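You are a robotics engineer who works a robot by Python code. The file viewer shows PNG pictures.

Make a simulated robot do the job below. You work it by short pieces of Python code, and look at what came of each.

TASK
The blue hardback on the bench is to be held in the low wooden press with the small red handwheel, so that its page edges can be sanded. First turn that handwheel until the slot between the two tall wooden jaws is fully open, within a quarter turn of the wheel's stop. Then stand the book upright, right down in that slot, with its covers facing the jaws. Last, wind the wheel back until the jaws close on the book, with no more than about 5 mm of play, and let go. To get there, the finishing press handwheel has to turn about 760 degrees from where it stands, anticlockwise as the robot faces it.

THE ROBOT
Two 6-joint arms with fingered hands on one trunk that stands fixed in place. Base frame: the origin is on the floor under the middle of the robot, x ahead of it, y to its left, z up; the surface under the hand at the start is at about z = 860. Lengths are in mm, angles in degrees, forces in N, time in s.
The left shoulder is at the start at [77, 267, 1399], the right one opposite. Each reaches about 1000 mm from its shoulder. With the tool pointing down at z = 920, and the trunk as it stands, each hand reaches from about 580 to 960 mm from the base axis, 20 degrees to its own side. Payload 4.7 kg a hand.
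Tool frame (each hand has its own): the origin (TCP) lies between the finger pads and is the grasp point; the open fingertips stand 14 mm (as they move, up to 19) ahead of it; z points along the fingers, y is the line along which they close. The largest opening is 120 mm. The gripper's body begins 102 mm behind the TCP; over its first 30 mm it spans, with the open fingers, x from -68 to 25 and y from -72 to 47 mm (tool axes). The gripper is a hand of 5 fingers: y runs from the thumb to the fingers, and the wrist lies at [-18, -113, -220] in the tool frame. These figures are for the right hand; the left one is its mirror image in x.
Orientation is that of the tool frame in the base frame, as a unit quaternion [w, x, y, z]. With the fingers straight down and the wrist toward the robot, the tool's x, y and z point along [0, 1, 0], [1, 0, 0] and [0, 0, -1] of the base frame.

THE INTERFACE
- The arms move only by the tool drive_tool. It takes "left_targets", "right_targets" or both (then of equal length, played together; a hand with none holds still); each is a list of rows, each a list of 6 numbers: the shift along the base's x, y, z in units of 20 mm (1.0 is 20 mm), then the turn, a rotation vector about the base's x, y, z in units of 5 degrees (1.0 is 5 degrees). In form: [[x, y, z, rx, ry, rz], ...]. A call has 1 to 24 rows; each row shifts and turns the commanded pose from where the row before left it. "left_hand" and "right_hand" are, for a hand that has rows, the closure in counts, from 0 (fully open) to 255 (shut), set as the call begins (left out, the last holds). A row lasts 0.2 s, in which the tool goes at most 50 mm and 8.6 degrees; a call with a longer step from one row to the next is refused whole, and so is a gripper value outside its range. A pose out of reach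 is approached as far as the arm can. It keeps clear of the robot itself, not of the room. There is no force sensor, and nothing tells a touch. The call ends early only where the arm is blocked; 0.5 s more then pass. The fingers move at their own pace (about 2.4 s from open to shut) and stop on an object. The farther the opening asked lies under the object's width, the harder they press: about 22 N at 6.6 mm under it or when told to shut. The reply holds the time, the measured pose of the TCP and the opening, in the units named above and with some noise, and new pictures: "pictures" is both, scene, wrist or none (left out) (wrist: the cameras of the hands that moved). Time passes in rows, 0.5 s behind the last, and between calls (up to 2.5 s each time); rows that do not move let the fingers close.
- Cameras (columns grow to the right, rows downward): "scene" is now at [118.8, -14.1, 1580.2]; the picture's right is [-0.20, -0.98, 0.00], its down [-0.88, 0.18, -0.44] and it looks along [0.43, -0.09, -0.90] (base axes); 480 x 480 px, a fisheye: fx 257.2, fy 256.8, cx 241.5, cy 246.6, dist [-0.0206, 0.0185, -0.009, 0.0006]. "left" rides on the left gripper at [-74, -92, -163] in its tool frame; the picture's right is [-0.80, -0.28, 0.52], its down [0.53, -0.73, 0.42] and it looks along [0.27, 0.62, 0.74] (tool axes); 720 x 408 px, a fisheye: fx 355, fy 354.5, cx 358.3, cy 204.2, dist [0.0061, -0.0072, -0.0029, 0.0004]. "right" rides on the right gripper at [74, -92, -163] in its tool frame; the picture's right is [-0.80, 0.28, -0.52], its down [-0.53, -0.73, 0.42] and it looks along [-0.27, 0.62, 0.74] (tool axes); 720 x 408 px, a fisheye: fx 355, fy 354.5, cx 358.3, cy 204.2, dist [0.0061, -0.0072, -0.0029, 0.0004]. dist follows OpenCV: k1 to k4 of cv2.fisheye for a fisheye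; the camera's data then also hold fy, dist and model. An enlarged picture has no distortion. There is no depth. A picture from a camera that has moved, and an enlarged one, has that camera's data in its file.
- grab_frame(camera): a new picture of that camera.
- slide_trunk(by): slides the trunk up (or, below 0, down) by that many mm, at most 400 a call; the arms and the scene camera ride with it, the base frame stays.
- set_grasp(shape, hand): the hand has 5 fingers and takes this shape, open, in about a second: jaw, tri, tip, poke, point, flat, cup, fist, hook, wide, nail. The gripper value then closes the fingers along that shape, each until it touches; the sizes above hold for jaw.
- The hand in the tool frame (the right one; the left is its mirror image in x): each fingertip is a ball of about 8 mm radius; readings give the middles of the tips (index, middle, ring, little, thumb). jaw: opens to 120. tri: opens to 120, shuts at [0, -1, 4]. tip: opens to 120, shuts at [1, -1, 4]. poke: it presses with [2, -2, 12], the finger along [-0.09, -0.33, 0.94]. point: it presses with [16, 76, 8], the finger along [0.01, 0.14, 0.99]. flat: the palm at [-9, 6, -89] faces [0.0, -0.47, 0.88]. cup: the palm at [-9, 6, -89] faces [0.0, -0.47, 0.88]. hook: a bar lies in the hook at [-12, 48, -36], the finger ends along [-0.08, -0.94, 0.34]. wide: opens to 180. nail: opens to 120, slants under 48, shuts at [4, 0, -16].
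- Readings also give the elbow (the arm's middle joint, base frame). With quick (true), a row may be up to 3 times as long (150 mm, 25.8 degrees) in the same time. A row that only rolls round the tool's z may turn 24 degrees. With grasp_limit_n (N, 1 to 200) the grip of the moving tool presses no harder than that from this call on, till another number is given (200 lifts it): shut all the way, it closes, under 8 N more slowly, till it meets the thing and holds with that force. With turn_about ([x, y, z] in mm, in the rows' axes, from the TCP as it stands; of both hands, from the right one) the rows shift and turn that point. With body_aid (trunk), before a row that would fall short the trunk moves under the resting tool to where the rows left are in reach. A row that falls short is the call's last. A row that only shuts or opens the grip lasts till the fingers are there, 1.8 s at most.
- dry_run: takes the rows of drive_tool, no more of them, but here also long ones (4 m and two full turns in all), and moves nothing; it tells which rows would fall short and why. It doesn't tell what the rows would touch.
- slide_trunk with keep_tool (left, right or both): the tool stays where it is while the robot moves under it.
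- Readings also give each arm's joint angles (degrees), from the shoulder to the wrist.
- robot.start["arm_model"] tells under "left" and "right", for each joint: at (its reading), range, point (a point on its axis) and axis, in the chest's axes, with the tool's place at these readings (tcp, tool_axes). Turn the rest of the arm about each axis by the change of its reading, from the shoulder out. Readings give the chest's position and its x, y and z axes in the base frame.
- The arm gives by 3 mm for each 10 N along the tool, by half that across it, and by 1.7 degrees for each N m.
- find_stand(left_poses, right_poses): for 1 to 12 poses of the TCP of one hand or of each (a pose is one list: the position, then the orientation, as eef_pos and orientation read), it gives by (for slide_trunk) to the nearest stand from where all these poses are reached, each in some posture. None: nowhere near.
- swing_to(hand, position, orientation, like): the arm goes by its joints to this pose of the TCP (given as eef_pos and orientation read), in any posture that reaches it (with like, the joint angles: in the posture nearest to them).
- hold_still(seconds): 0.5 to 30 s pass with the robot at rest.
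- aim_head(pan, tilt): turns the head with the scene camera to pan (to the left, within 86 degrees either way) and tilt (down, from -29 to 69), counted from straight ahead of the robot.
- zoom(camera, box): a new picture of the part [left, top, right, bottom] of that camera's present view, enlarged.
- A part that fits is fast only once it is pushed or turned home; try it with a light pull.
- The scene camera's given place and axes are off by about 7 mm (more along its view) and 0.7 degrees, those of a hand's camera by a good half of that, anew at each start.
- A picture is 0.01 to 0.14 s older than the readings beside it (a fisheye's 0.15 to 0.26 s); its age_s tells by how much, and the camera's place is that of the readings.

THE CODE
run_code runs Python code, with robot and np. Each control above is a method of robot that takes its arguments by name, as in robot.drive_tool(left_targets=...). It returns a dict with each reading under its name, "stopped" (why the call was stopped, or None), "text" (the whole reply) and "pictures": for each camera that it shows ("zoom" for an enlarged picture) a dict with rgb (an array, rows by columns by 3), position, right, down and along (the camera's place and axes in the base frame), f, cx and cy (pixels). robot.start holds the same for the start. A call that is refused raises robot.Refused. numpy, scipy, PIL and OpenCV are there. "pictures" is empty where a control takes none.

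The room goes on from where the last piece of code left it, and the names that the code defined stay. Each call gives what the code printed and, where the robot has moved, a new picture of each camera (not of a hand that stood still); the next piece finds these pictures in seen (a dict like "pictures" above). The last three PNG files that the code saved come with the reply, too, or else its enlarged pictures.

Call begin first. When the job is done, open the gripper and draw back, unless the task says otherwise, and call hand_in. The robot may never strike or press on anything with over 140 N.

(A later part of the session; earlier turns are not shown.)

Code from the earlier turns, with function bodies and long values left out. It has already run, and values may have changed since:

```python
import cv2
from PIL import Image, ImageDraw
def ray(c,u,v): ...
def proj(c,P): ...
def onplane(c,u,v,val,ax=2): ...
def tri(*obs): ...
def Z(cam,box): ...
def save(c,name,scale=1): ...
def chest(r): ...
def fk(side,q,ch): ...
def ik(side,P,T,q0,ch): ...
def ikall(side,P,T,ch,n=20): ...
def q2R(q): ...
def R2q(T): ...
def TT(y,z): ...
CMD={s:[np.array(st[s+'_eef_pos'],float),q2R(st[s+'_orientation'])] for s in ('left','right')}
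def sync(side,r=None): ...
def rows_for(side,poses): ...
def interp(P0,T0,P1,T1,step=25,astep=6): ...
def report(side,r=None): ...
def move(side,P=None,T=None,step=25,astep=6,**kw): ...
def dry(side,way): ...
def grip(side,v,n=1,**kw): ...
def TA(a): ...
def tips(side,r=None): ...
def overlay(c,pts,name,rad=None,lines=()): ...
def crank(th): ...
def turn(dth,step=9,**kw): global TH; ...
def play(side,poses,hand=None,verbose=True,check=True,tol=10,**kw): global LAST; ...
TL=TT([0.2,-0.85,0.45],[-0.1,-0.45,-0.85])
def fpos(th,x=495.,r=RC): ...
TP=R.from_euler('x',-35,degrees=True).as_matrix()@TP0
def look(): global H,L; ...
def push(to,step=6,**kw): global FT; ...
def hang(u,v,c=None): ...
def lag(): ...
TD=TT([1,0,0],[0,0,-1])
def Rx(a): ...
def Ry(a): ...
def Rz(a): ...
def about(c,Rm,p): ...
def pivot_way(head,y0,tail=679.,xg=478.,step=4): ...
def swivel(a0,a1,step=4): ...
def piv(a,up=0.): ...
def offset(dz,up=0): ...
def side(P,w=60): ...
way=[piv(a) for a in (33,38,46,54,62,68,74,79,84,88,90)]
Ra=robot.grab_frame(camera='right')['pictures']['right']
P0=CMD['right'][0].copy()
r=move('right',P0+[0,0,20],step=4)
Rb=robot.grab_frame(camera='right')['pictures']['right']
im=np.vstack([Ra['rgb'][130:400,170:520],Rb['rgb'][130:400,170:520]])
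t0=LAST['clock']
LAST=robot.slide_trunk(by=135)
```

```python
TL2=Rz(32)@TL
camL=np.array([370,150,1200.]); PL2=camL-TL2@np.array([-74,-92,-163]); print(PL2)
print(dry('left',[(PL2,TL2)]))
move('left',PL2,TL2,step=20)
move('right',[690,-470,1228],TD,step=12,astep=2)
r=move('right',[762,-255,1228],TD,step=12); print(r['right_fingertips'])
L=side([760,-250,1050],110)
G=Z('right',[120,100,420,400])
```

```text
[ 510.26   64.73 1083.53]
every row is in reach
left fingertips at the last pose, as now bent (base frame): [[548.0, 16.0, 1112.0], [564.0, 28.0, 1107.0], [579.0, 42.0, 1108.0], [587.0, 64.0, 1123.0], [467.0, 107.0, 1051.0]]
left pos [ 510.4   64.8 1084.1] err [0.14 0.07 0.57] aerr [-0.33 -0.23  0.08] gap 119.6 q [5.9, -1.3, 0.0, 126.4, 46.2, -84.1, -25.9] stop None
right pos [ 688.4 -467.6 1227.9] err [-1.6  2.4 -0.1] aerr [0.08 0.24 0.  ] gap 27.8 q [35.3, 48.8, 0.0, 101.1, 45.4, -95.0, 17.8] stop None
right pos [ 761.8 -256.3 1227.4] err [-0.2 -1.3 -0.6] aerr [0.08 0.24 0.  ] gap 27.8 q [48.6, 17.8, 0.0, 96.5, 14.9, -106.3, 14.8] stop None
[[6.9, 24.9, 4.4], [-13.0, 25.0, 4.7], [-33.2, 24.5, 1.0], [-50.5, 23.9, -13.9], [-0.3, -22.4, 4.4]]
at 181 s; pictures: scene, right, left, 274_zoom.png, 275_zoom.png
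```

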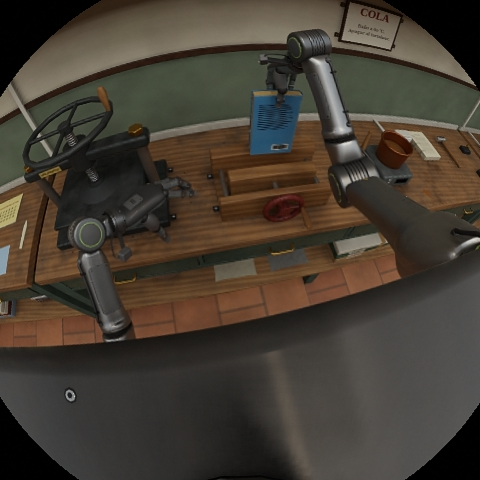

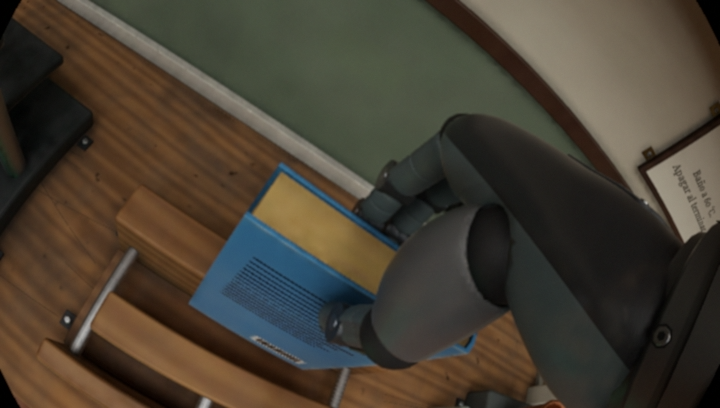

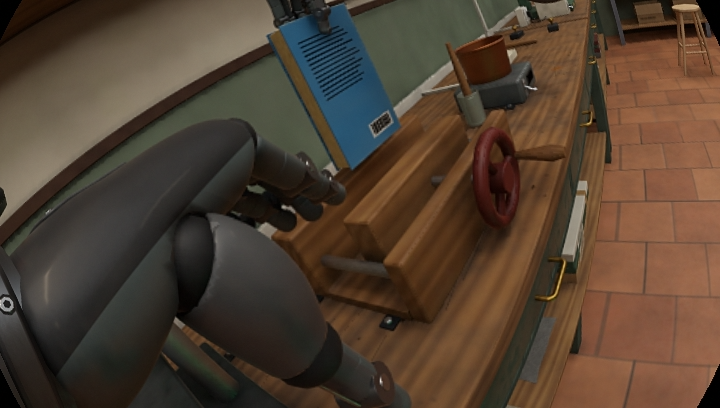

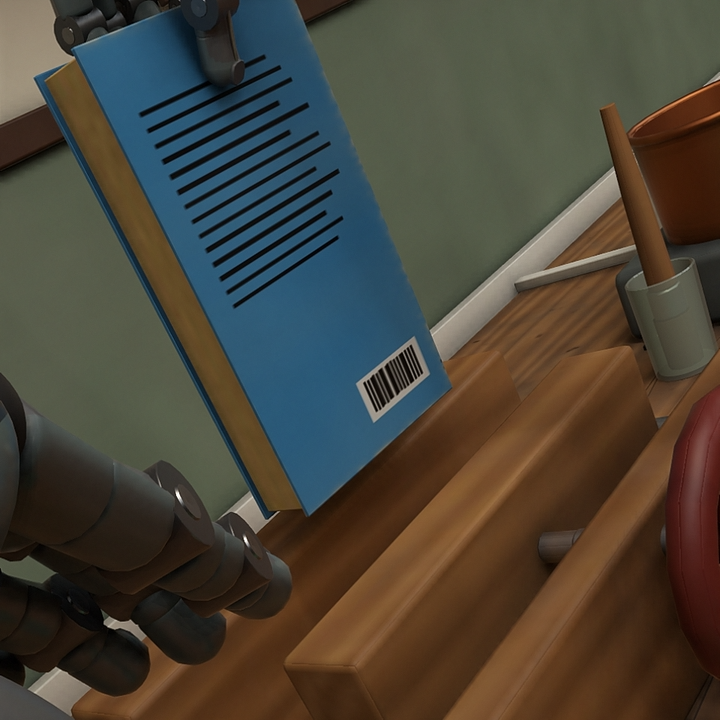

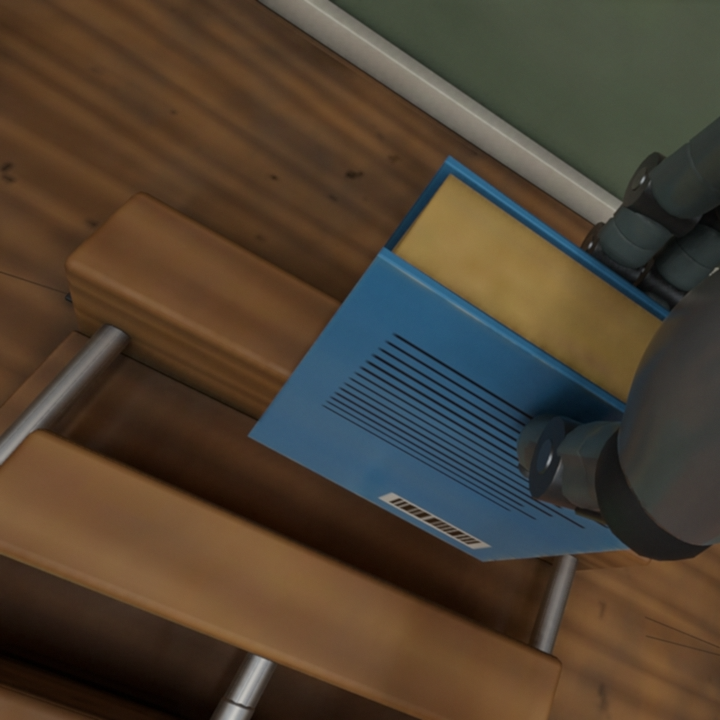

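```python
zt=LAST['right_eef_pos'][2]
print('TL',onplane(G,384,249,zt+28),tri((G,384,249),(L,72,51)))
print('TL back',onplane(G,448,156,zt+28),tri((G,448,156),(L,34,78)))
print('BL',onplane(G,249,435,zt-210),tri((G,249,435),(L,307,516)))
print('BR',onplane(G,483,561,zt-210),tri((G,483,561),(L,452,388)))
print('rear jaw front-top edge',onplane(G,67,266,984),onplane(G,280,385,984))
print('mov jaw back-top edge',onplane(G,40,431,986),onplane(G,300,543,986),onplane(G,560,659,986))
print('mov jaw corners',tri((G,40,431),(L,286,664)),tri((G,560,659),(L,590,352)))
print('floor at rear jaw left',tri((G,77,331),(seen['left'],320,299)), onplane(G,77,331,797,0))
```

```text
TL [ 745.4  -184.03 1255.4 ] (array([ 749.67, -180.62, 1254.09]), [4.7, 4.7])
TL back [ 778.38 -184.96 1255.4 ] (array([ 783.1 , -181.56, 1254.47]), [4.7, 4.7])
BL [ 747.94 -182.33 1017.4 ] (array([ 751.51, -178.21, 1019.36]), [5.7, 5.7])
BR [ 741.1  -323.91 1017.4 ] (array([ 744.94, -319.71, 1018.36]), [5.5, 5.5])
rear jaw front-top edge [790.99 -56.96 984.  ] [ 785.58 -181.56  984.  ]
mov jaw back-top edge [ 717.23 -101.15  986.  ] [ 717.86 -234.68  986.  ] [ 716.76 -403.99  986.  ]
mov jaw corners (array([720.57, -97.21, 985.79]), [5.0, 5.0]) (array([ 713.97, -406.8 ,  985.54]), [3.7, 3.7])
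floor at rear jaw left (array([799.58, -43.12, 867.98]), [13.2, 13.2]) [797.   -48.26 843.24]
at 181 s; pictures: none, as the robot has not moved
```

```python
TI=Rz(2)@TD
move('right',[762,-252,1215],TI,step=8,astep=1)
move('right',[763,-252,1150],TI,step=8)
L1=side([760,-250,1000],110)
r=move('right',[767,-252,1094],TI,step=7); print(r['right_fingertips'])
L=side([760,-250,1000],110)
G=Z('right',[120,100,420,400])
```

```text
right pos [ 762.3 -251.4 1214.5] err [ 0.3  0.6 -0.5] aerr [ 0.16  0.   -0.06] gap 27.8 q [47.4, 17.3, 0.0, 96.3, 15.5, -104.6, 13.1] stop None
right pos [ 762.2 -251.3 1150.2] err [-0.8  0.7  0.2] aerr [ 0.16  0.   -0.06] gap 27.8 q [42.0, 14.8, 0.0, 94.3, 12.6, -97.4, 11.0] stop None
right pos [ 766.1 -251.4 1093.6] err [-0.9  0.6 -0.4] aerr [ 0.16  0.16 -0.06] gap 27.3 q [38.3, 12.9, 0.0, 90.6, 10.5, -90.3, 9.2] stop None
[[6.9, 24.9, 4.4], [-14.0, 24.7, 5.3], [-32.5, 22.2, 1.6], [-50.6, 22.0, -15.7], [0.9, -23.2, 3.8]]
at 187 s; pictures: scene, right, 282_zoom.png, 286_zoom.png, 287_zoom.png
```

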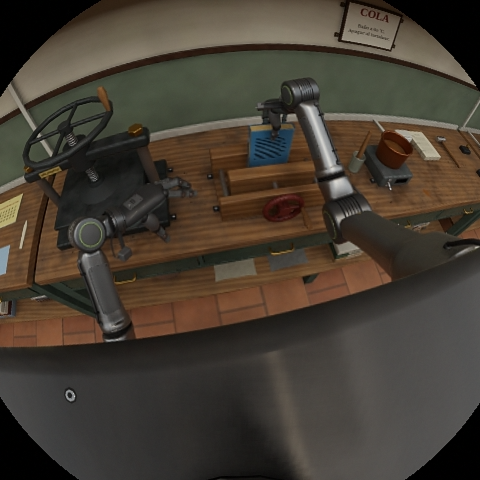

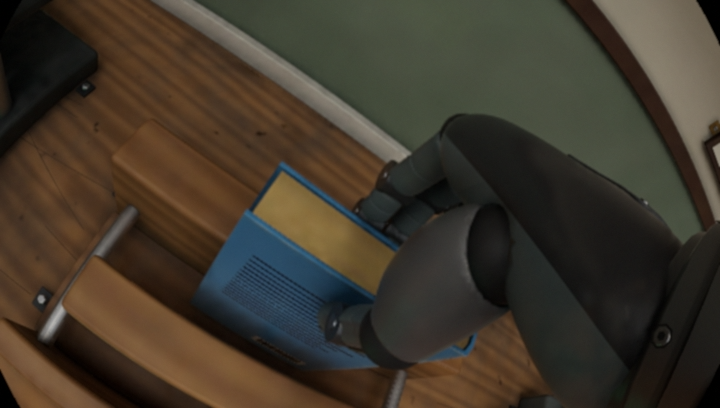

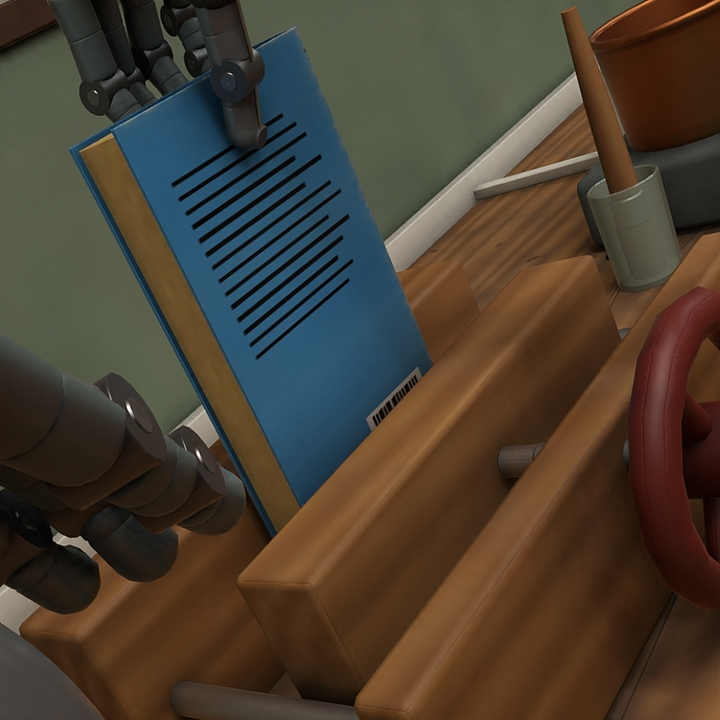

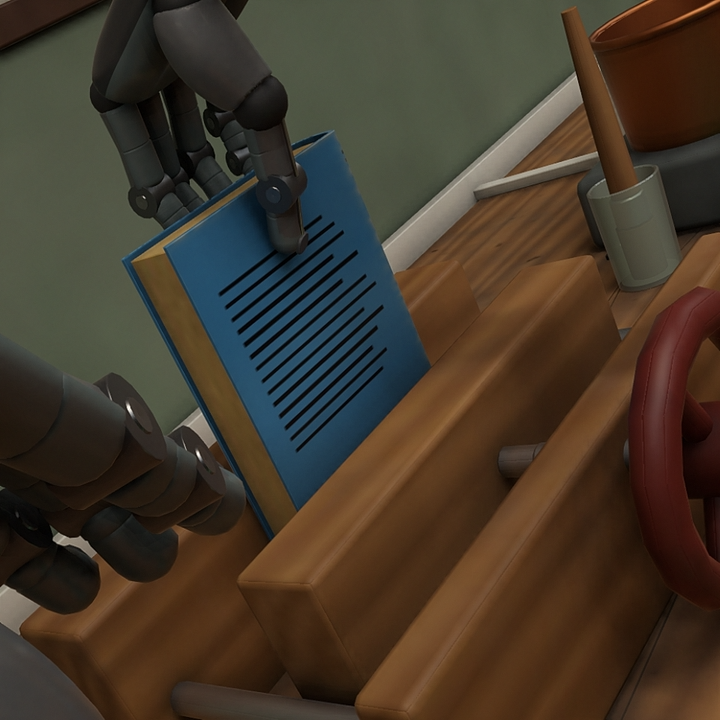

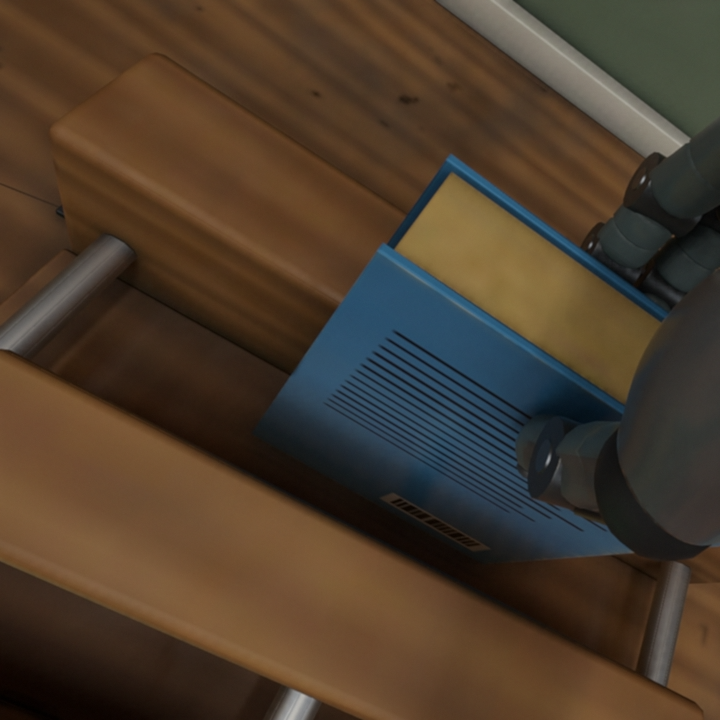

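```python
c=robot.grab_frame(camera='left')['pictures']['left']
u,v=proj(c,[755,-215,1060]); BOX=[int(u-55),int(v-55),int(u+55),int(v+55)]
def gray(c): return cv2.cvtColor(np.array(c['rgb']).astype(np.uint8),cv2.COLOR_RGB2GRAY).astype(np.float32)
ref=Z('left',BOX); g0=gray(ref)
pu,pv=proj(ref,[750,-215,1070]).astype(int); print(pu,pv)
tmpl=g0[pv-70:pv+70,pu-90:pu+70]
def track(c):
    m=cv2.matchTemplate(gray(c),tmpl,cv2.TM_CCOEFF_NORMED); _,s,_,loc=cv2.minMaxLoc(m); return loc[0]-(pu-90),loc[1]-(pv-70),round(s,2)
prev=0
for z in (1091,1088,1085,1082,1079,1076):
    r=move('right',[767,-252,z],TI,verbose=False); c=Z('left',BOX); t=track(c)
    print(z,r['right_eef_pos'],t,r['right_finger_gap'],r['right_fingertips'][0],r['right_fingertips'][4])
    if z<1088 and t[1]-prev<3: break
    prev=t[1]
G=Z('right',[120,100,420,400])
```

```text
362 337
1091 [765.5, -251.1, 1090.7] (np.int64(4), np.int64(15), 0.99) 27.6 [6.9, 24.9, 4.4] [0.9, -23.2, 3.8]
1088 [765.3, -249.0, 1091.4] (np.int64(5), np.int64(19), 0.96) 27.6 [6.9, 24.9, 4.4] [0.9, -23.2, 3.8]
1085 [766.1, -248.5, 1090.1] (np.int64(4), np.int64(20), 0.96) 27.6 [6.9, 24.9, 4.4] [0.9, -23.2, 3.8]
at 189 s; pictures: scene, right, 296_zoom.png, 299_zoom.png, 300_zoom.png
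```

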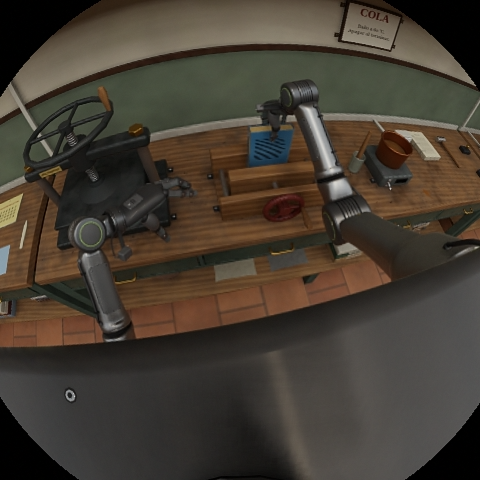

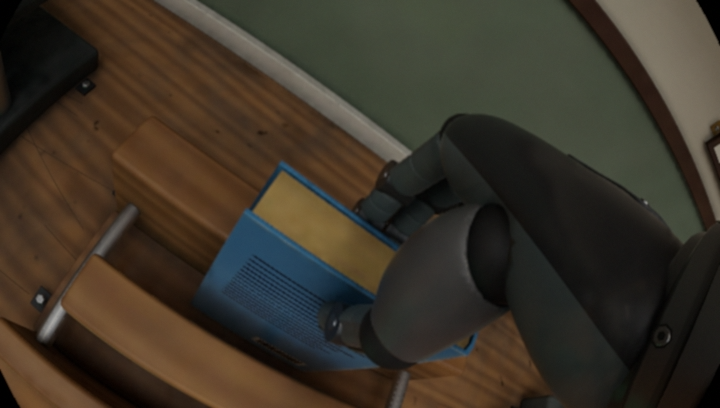

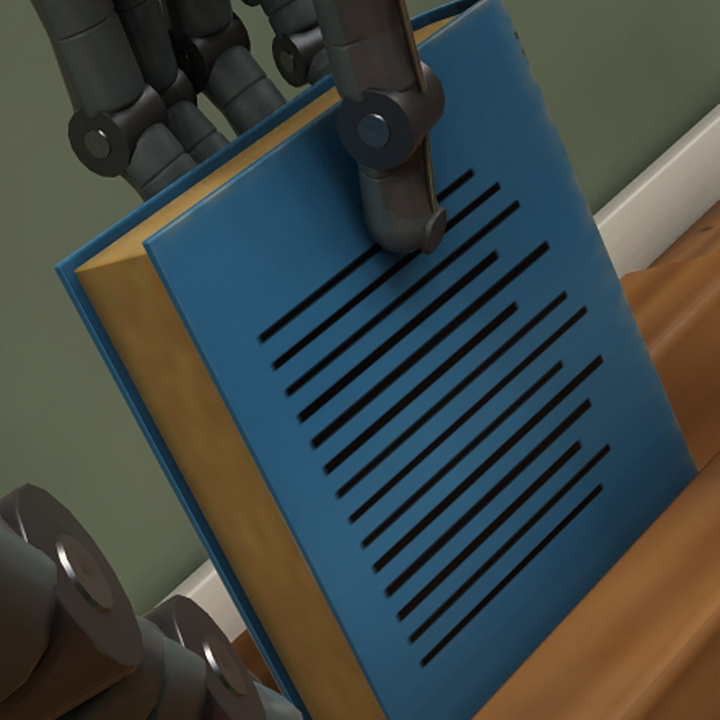

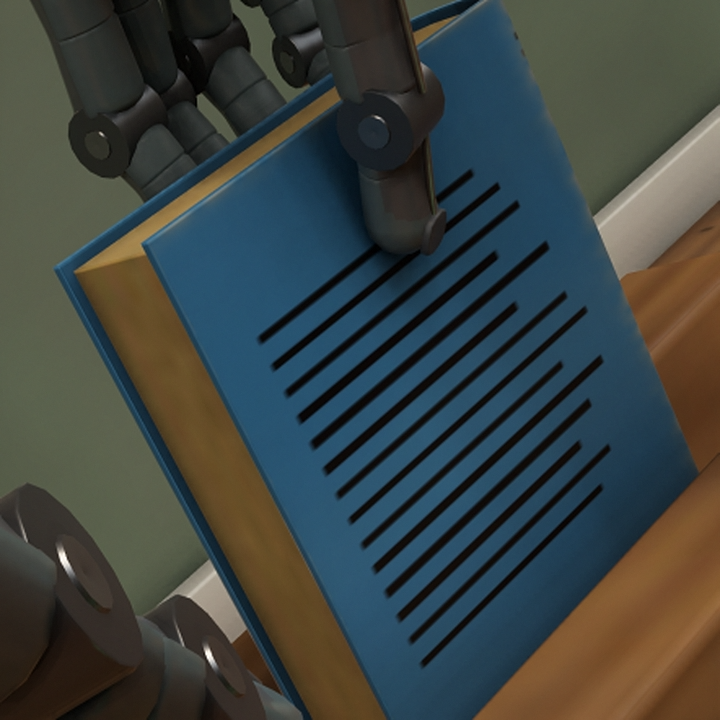

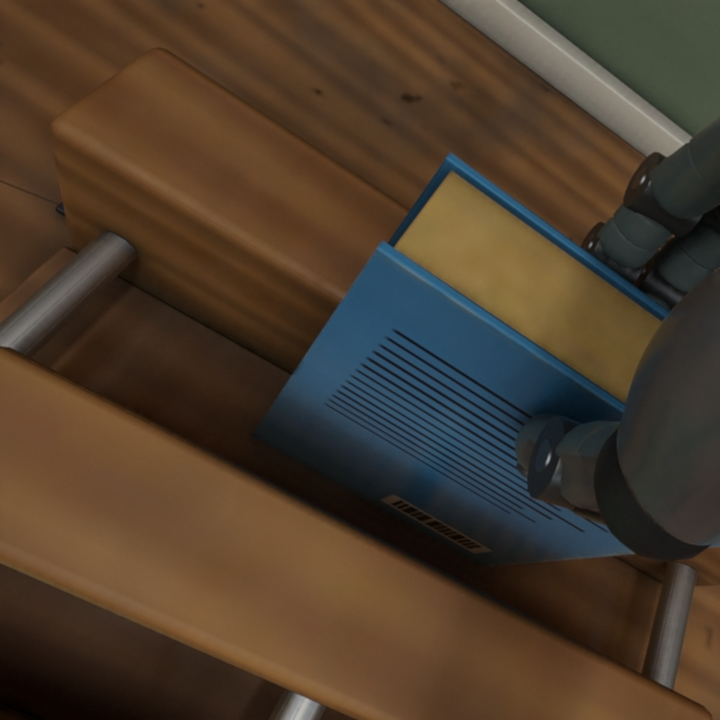

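```python
print('floor line',onplane(G,140,290,795,0),onplane(G,288,371,795,0),'book BL',onplane(G,254,435,880),'BR',onplane(G,487,566,880),'TL',onplane(G,382,242,1118))
print('floor line at z=880',onplane(G,140,290,880),onplane(G,288,371,880))
move('right',[767,-252,1089.5],TI)
r=grip('right',185); 
r=grip('right',110); r=grip('right',110,n=4)
L=side([760,-250,1000],110)
G=Z('right',[120,100,420,400])
```

```text
floor line [795.   -86.43 855.42] [ 795.   -173.76  857.32] book BL [ 752.65 -178.59  880.  ] BR [ 748.49 -321.45  880.  ] TL [ 748.99 -176.81 1118.  ]
floor line at z=880 [787.4  -92.08 880.  ] [ 787.95 -173.99  880.  ]
right pos [ 766.2 -248.9 1089.8] err [-0.8  3.1  0.3] aerr [ 0.16  0.16 -0.14] gap 27.7 q [38.2, 12.7, 0.0, 90.3, 10.3, -89.8, 9.0] stop None
right pos [ 765.4 -251.1 1088.9] err [-1.6  0.9 -0.6] aerr [ 0.16  0.   -0.14] gap 31.8 q [38.0, 12.7, 0.0, 90.2, 10.4, -89.5, 9.0] stop None
right pos [ 765.2 -250.7 1088.8] err [-1.8  1.3 -0.7] aerr [ 0.16  0.   -0.14] gap 67.3 q [38.0, 12.7, 0.0, 90.2, 10.4, -89.6, 9.0] stop None
right pos [ 765.2 -250.6 1088.8] err [-1.8  1.4 -0.7] aerr [ 0.16  0.   -0.14] gap 67.6 q [38.0, 12.7, 0.0, 90.2, 10.4, -89.6, 9.0] stop None
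at 192 s; pictures: scene, right, 308_zoom.png, 309_zoom.png
```

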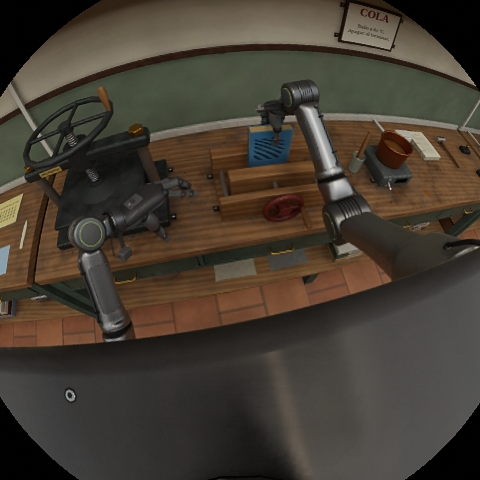

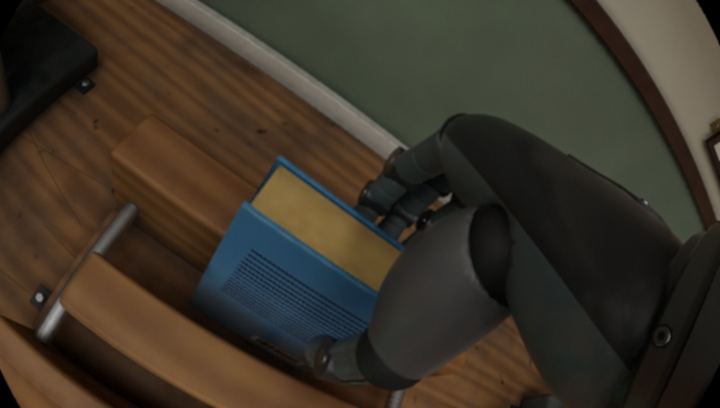

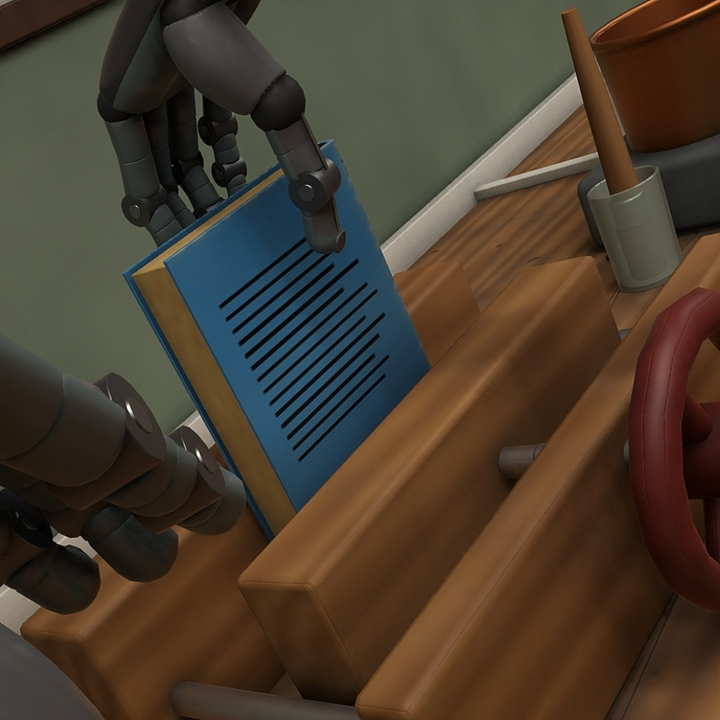

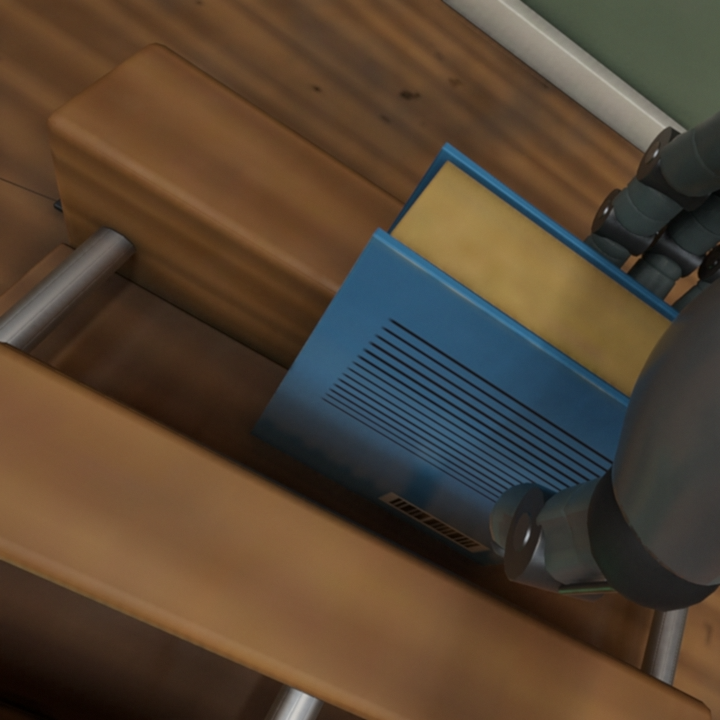

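```python
move('right',[767,-252,1175],TI,step=10)
move('right',[600,-380,1170],TD,step=25)
G=Z('right',[60,20,400,300])
move('right',[500,-420,1150],TD,step=25)
LAST=robot.slide_trunk(by=-55); print(LAST['chest position'],LAST['trunk travel left (down, up)'])
for s in CMD: CMD[s][0]=CMD[s][0]+[0,0,-55]
move('right',[430,-400,1100],TA(30))
LAST=robot.set_grasp(shape='poke',hand='right')
r=grip('right',0,n=3); print(r['right_fingertips'])
move('right',[405,-340,1000],TA(60))
S=Z('scene',[195,110,355,245])
```

```text
right pos [ 765.2 -250.6 1175.4] err [-1.8  1.4  0.4] aerr [ 0.16  0.   -0.14] gap 67.6 q [44.3, 15.8, 0.0, 94.2, 13.6, -99.6, 11.6] stop None
right pos [ 598.6 -377.8 1170.1] err [-1.4  2.2  0.1] aerr [ 0.08 -0.08 -0.  ] gap 67.6 q [24.7, 39.5, 0.0, 123.1, 36.4, -103.4, 26.8] stop None
right pos [ 497.9 -418.3 1149. ] err [-2.1  1.7 -1. ] aerr [ 0.08 -0.08 -0.  ] gap 67.6 q [8.5, 56.1, 0.0, 135.2, 45.5, -90.9, 38.2] stop None
[4.3, -3.0, 1397.0] [-875.0, 65.0]
right pos [ 426.9 -399.7 1100.8] err [-3.1  0.3  0.8] aerr [-0.   -0.02  0.  ] gap 67.6 q [-12.6, 80.5, 0.0, 132.8, 93.8, -44.0, -70.2] stop None
right pos [ 427.4 -399.6 1100.5] err [-2.6  0.4  0.5] aerr [ 0.14 -0.02 -0.08] gap 0.0 q [-12.4, 80.3, 0.0, 132.7, 93.8, -44.2, -70.2] stop None
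[[3.3, 0.8, 3.8], [-10.2, -5.2, -56.7], [-30.2, -8.5, -66.5], [-45.2, -10.3, -72.8], [8.3, -3.2, -49.2]]
right pos [ 401.9 -339.7 1000.7] err [-3.1  0.3  0.7] aerr [ 0.06 -0.1  -0.1 ] gap 0.0 q [-28.5, 42.6, 0.0, 133.9, 72.6, -35.7, -107.6] stop None
at 208 s; pictures: scene, right, left, 315_zoom.png, 325_zoom.png
```

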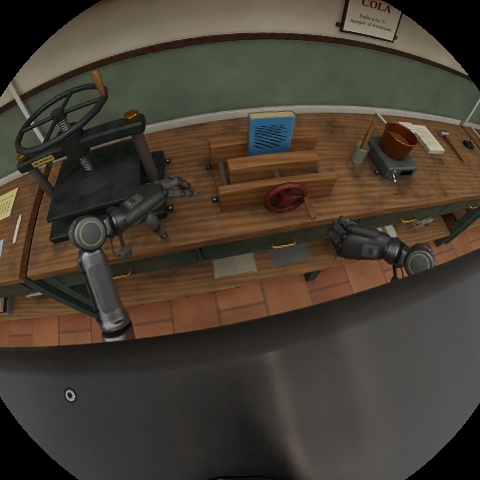

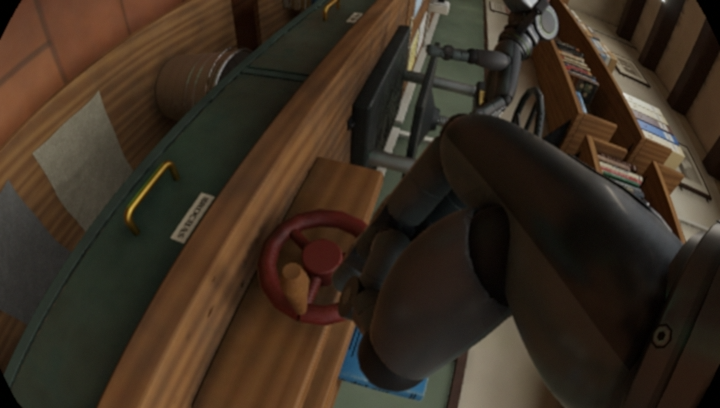

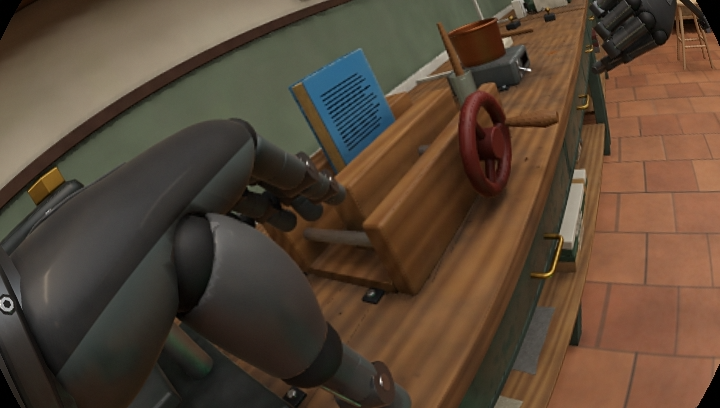

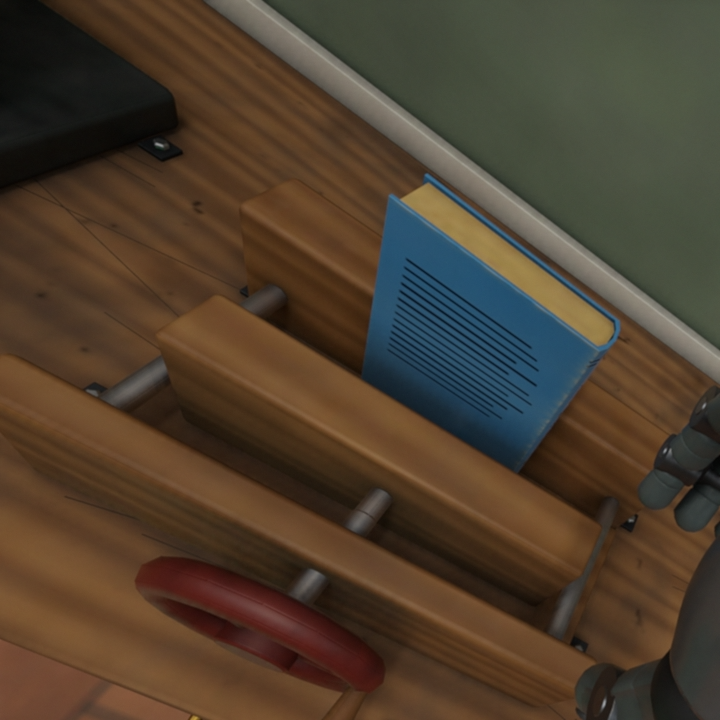

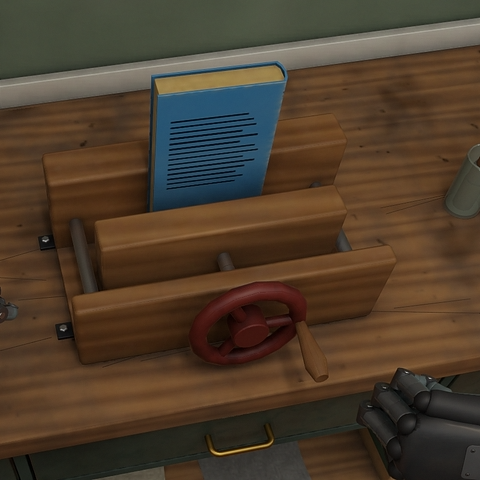

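```python
CMD['right'][0]=CMD['right'][0]+np.array([-2.8,0.3,0.9])
move('left',CMD['left'][0]+[0,0,60])
move('right',fpos(36,410),TP,step=15)
move('right',fpos(36,460),TP,step=12)
move('right',fpos(36,490.5),TP,step=8)
FT=36.; XF=490.5
push(0,step=5); push(-45)
H1=Z('scene',[245,160,345,260])
push(-100); push(-160)
H=Z('scene',[245,160,345,260])
L=side([700,-250,1000],120)
```

```text
left pos [ 508.9   66.5 1088.7] err [-1.36  1.77  0.17] aerr [-0.19 -0.19  0.04] gap 119.6 q [12.2, 0.7, 0.0, 131.7, 45.9, -90.3, -15.8] stop None
right pos [ 406.4 -304.1  985.1] err [-0.82 -0.24  0.04] aerr [ 0.14 -0.13 -0.26] gap 0.0 q [-25.5, 34.5, 0.0, 133.2, 68.0, -51.8, -149.0] stop None
right pos [ 457.  -303.6  984.2] err [-0.22  0.26 -0.86] aerr [ 0.14 -0.15 -0.08] gap 0.0 q [-18.0, 33.0, 0.0, 128.9, 67.2, -55.3, -147.0] stop None
right pos [ 486.8 -303.   983. ] err [-0.92  0.86 -2.06] aerr [ 0.14 -0.15 -0.08] gap 0.0 q [-13.8, 32.2, 0.0, 125.9, 66.9, -57.0, -146.4] stop None
right pos [ 487.9 -315.6  947. ] err [ 0.18  0.3  -1.03] aerr [ 0.11 -0.22  0.02] gap 0.0 q [-14.9, 30.7, 0.0, 119.9, 70.1, -54.9, -154.6] stop None
FT 0 tip tool [2.9, -2.1, 3.2] tip [ 491.32 -318.29  944.97] ang 0.8 r 65.3
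right pos [ 487.3 -297.4  902. ] err [-0.42  0.04 -1.49] aerr [-0.01 -0.17 -0.06] gap 0.0 q [-15.2, 24.0, 0.0, 114.6, 68.4, -55.8, -162.3] stop None
FT -45 tip tool [2.8, 0.8, 4.2] tip [ 490.81 -297.54  898.29] ang -45.7 r 63.8
right pos [ 487.7 -241.4  884.2] err [-0.02  0.56 -1.79] aerr [ 0.14 -0.15 -0.08] gap 0.0 q [-15.2, 13.6, 0.0, 114.7, 60.0, -59.8, -164.2] stop None
FT -100 tip tool [1.8, 4.5, 4.7] tip [ 490.67 -237.91  879.24] ang -103.1 r 66.5
right pos [ 486.8 -192.3  924.2] err [-0.92  1.4  -2.29] aerr [-0.04 -0.09 -0.08] gap 0.0 q [-14.3, 5.8, 0.0, 122.6, 50.6, -67.7, -158.5] stop None
FT -160 tip tool [2.3, 3.6, 5.0] tip [ 490.27 -189.77  919.22] ang -158.6 r 67.9
at 225 s; pictures: scene, right, left, 339_zoom.png, 344_zoom.png, 346_zoom.png
```

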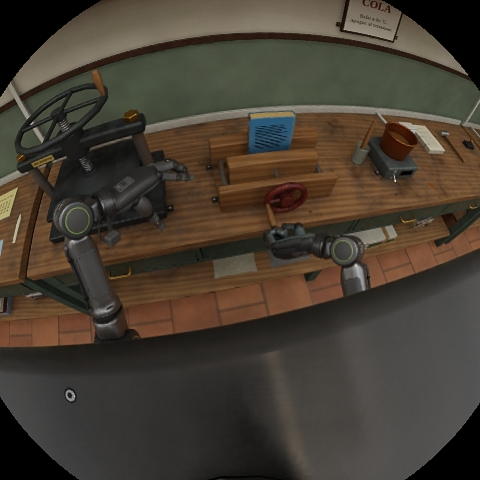

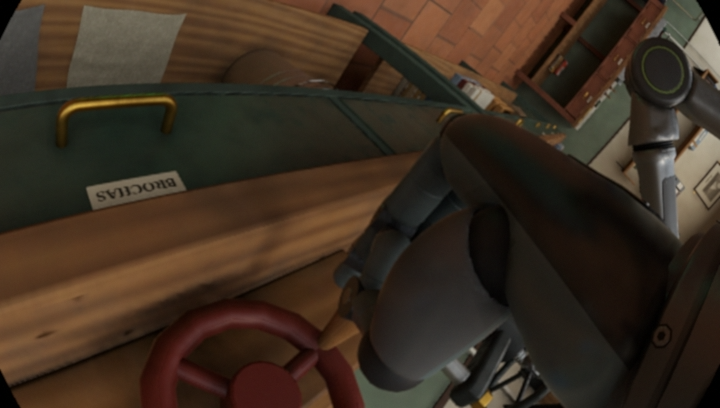

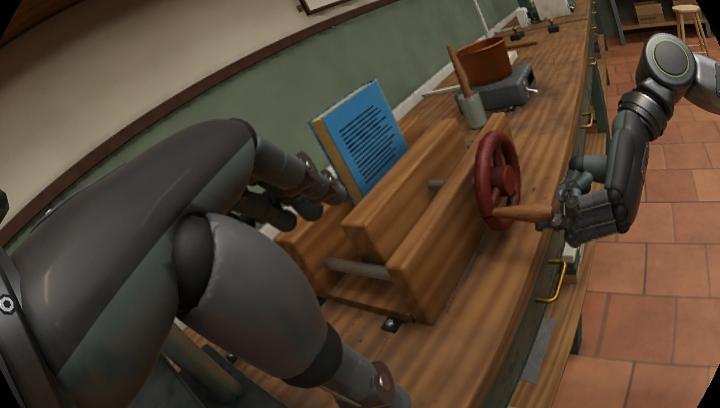

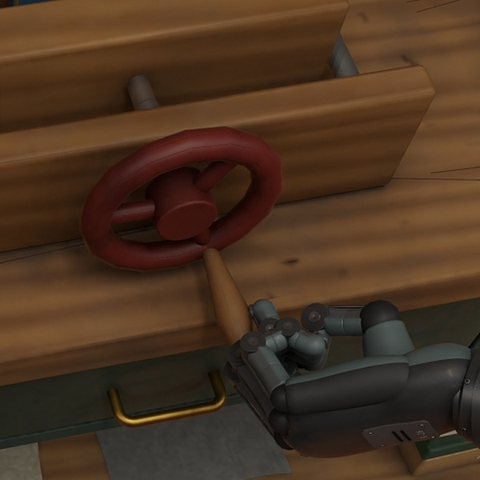

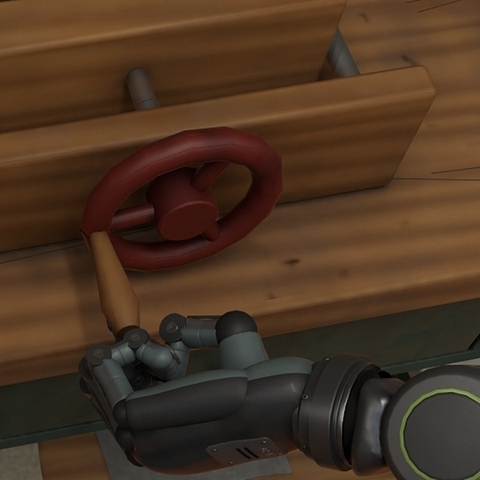

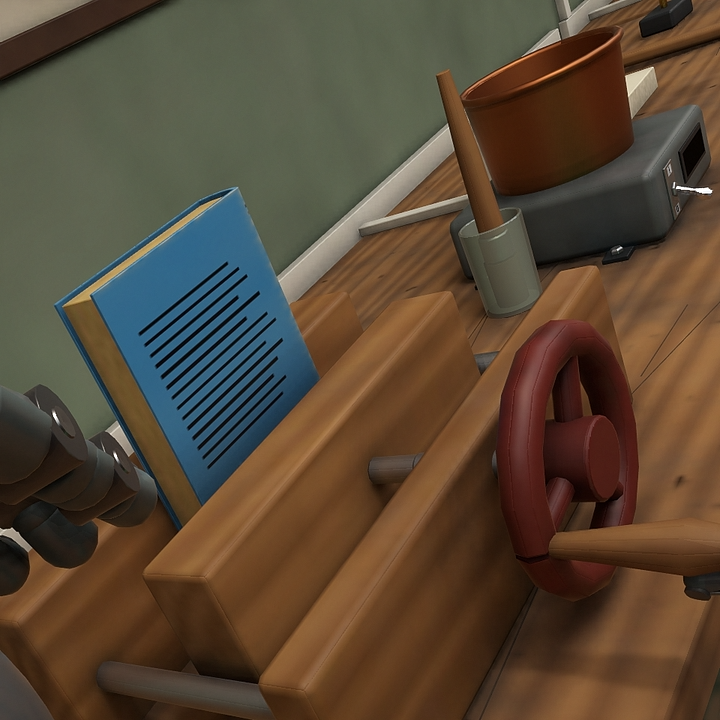

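```python
def lagc(): return -lag()
for t in (-215,-270,-325,-380,-430):
    push(t,verbose=False); print('  lag',round(lagc(),1))
    if lagc()>7: raise RuntimeError('early resistance')
L1=side([700,-250,1000],120)
for t in range(-440,-660,-10):
    push(t,step=5,verbose=False); print('  lag',round(lagc(),1))
    if lagc()>6.5: break
H=Z('scene',[215,110,345,260])
L=side([700,-250,1000],120)
```

```text
FT -215 tip tool [2.2, 2.6, 3.9] tip [ 490.84 -199.11  977.3 ] ang 148.3 r 63.3
  lag 3.3
FT -270 tip tool [1.4, 3.5, 5.5] tip [ 492.46 -248.52 1003.7 ] ang 94.3 r 59.9
  lag 4.3
FT -325 tip tool [2.1, 2.8, 4.0] tip [ 490.29 -302.37  976.96] ang 33.7 r 59.4
  lag -1.3
FT -380 tip tool [1.8, 1.7, 4.2] tip [ 490.13 -309.64  921.44] ang -21.7 r 61.0
  lag -1.7
FT -430 tip tool [1.8, 1.7, 4.2] tip [ 491.03 -272.65  883.03] ang -72.1 r 64.1
  lag -2.1
FT -440 tip tool [2.5, 4.1, 4.7] tip [ 489.52 -260.03  878.68] ang -83.9 r 65.7
  lag -3.9
FT -450 tip tool [3.1, 3.2, 4.4] tip [ 490.46 -250.96  877.03] ang -91.7 r 67.0
  lag -1.7
FT -460 tip tool [3.1, 3.2, 4.4] tip [ 490.76 -239.96  877.43] ang -101.1 r 67.8
  lag -1.1
FT -470 tip tool [3.1, 3.2, 4.4] tip [ 489.95 -229.35  881.23] ang -110.6 r 67.1
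  lag -0.6
FT -480 tip tool [2.3, 3.2, 4.4] tip [ 491.13 -219.3   887.38] ang -120.8 r 65.9
  lag -0.8
FT -490 tip tool [2.0, 3.9, 4.7] tip [ 490.43 -208.92  892.58] ang -130.6 r 67.7
  lag -0.6
FT -500 tip tool [2.6, 2.8, 3.3] tip [ 489.27 -202.61  900.21] ang -139.0 r 66.8
  lag 1.0
FT -510 tip tool [2.6, 2.8, 3.3] tip [ 489.56 -196.6   910.71] ang -149.4 r 65.5
  lag 0.6
FT -520 tip tool [1.2, 4.2, 5.1] tip [ 492.49 -189.84  920.08] ang -159.3 r 67.5
  lag 0.7
FT -530 tip tool [1.2, 4.2, 5.1] tip [ 490.59 -186.84  930.38] ang -168.4 r 67.5
  lag 1.6
FT -540 tip tool [1.2, 4.2, 5.1] tip [ 491.28 -184.73  941.49] ang -177.9 r 68.3
  lag 2.1
FT -550 tip tool [1.2, 4.2, 5.1] tip [ 491.27 -185.53  952.48] ang 172.8 r 68.0
  lag 2.8
FT -560 tip tool [1.5, 1.3, 4.0] tip [ 491.18 -190.62  964.73] ang 161.6 r 65.7
  lag 1.6
FT -570 tip tool [2.0, 2.6, 4.7] tip [ 490.51 -195.23  973.57] ang 152.9 r 64.9
  lag 2.9
FT -580 tip tool [2.0, 3.7, 4.5] tip [ 489.88 -200.29  982.24] ang 144.0 r 65.1
  lag 4.0
FT -590 tip tool [1.7, 5.8, 5.2] tip [ 490.94 -206.01  988.22] ang 136.7 r 64.5
  lag 6.7
at 252 s; pictures: scene, right, 359_zoom.png, 392_zoom.png, 394_zoom.png
```

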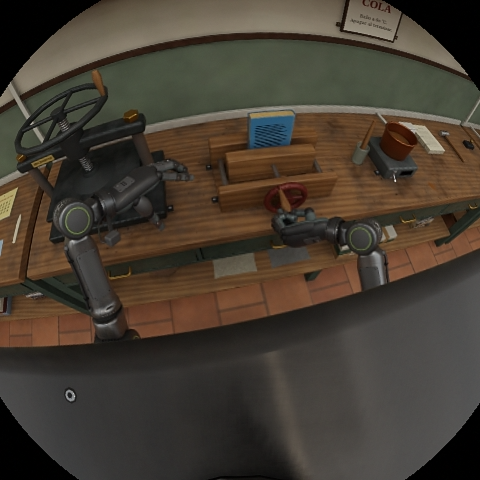

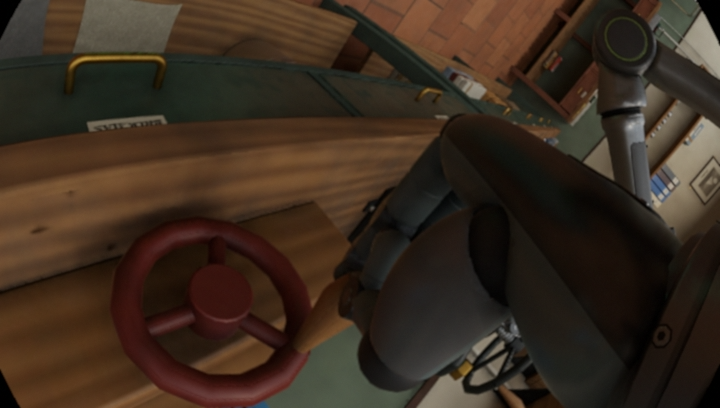

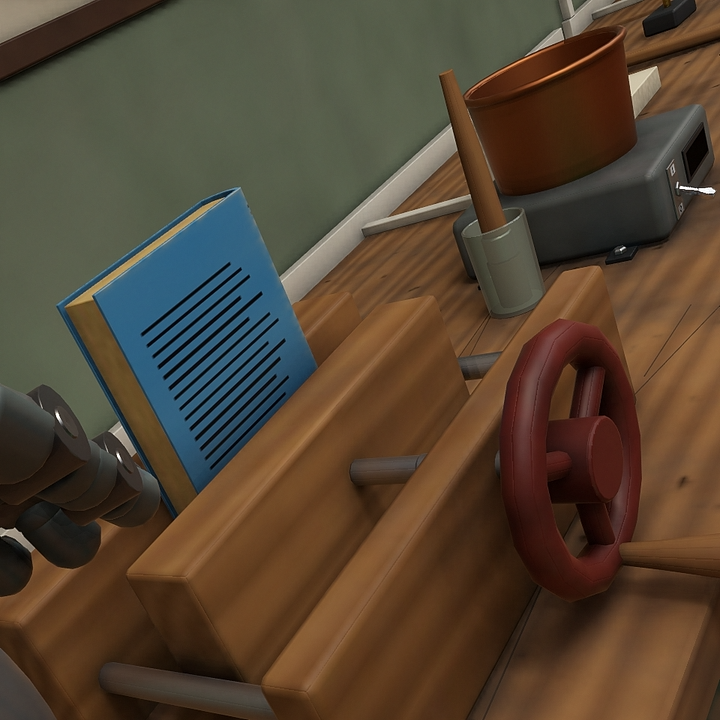

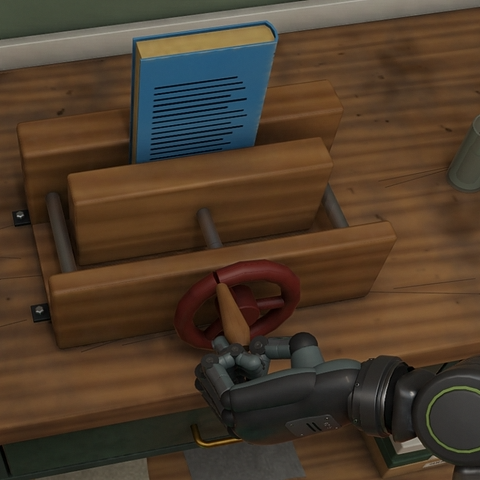

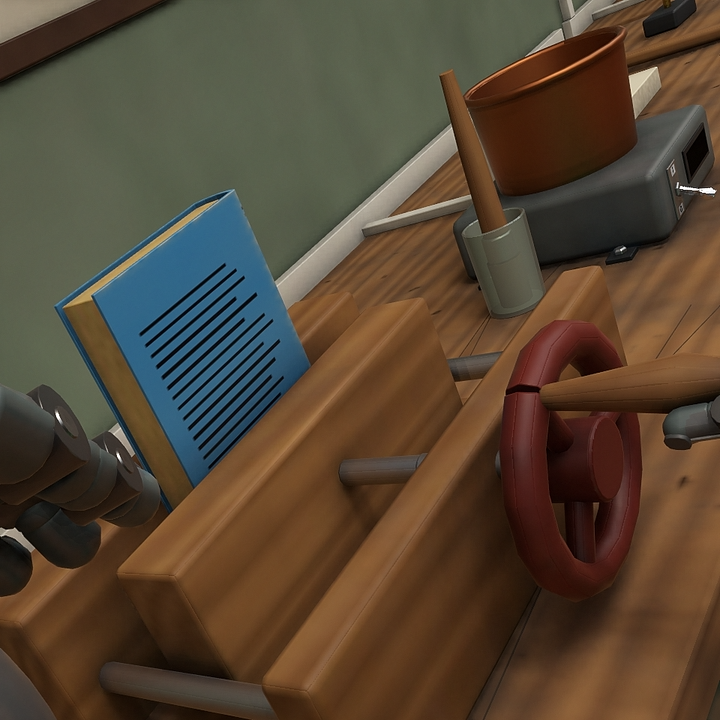

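```python
prev=None
for t in range(-595,-650,-5):
    push(t,step=5,verbose=False); print('  lag',round(lagc(),1), 'tcp err',np.array(LAST['right_eef_pos'])-CMD['right'][0])
    if lagc()>12: break
H=Z('scene',[215,110,345,260])
L=side([700,-250,1000],120)
```

```text
FT -595 tip tool [0.8, 8.6, 5.9] tip [ 491.13 -207.43  989.31] ang 135.2 r 64.3
  lag 10.2 tcp err [ 0.48  1.76 -3.74]
FT -600 tip tool [1.0, 10.1, 5.7] tip [ 489.6  -208.07  990.43] ang 134.1 r 64.6
  lag 14.1 tcp err [-0.42  4.7  -4.69]
at 254 s; pictures: scene, right, 400_zoom.png, 402_zoom.png
```

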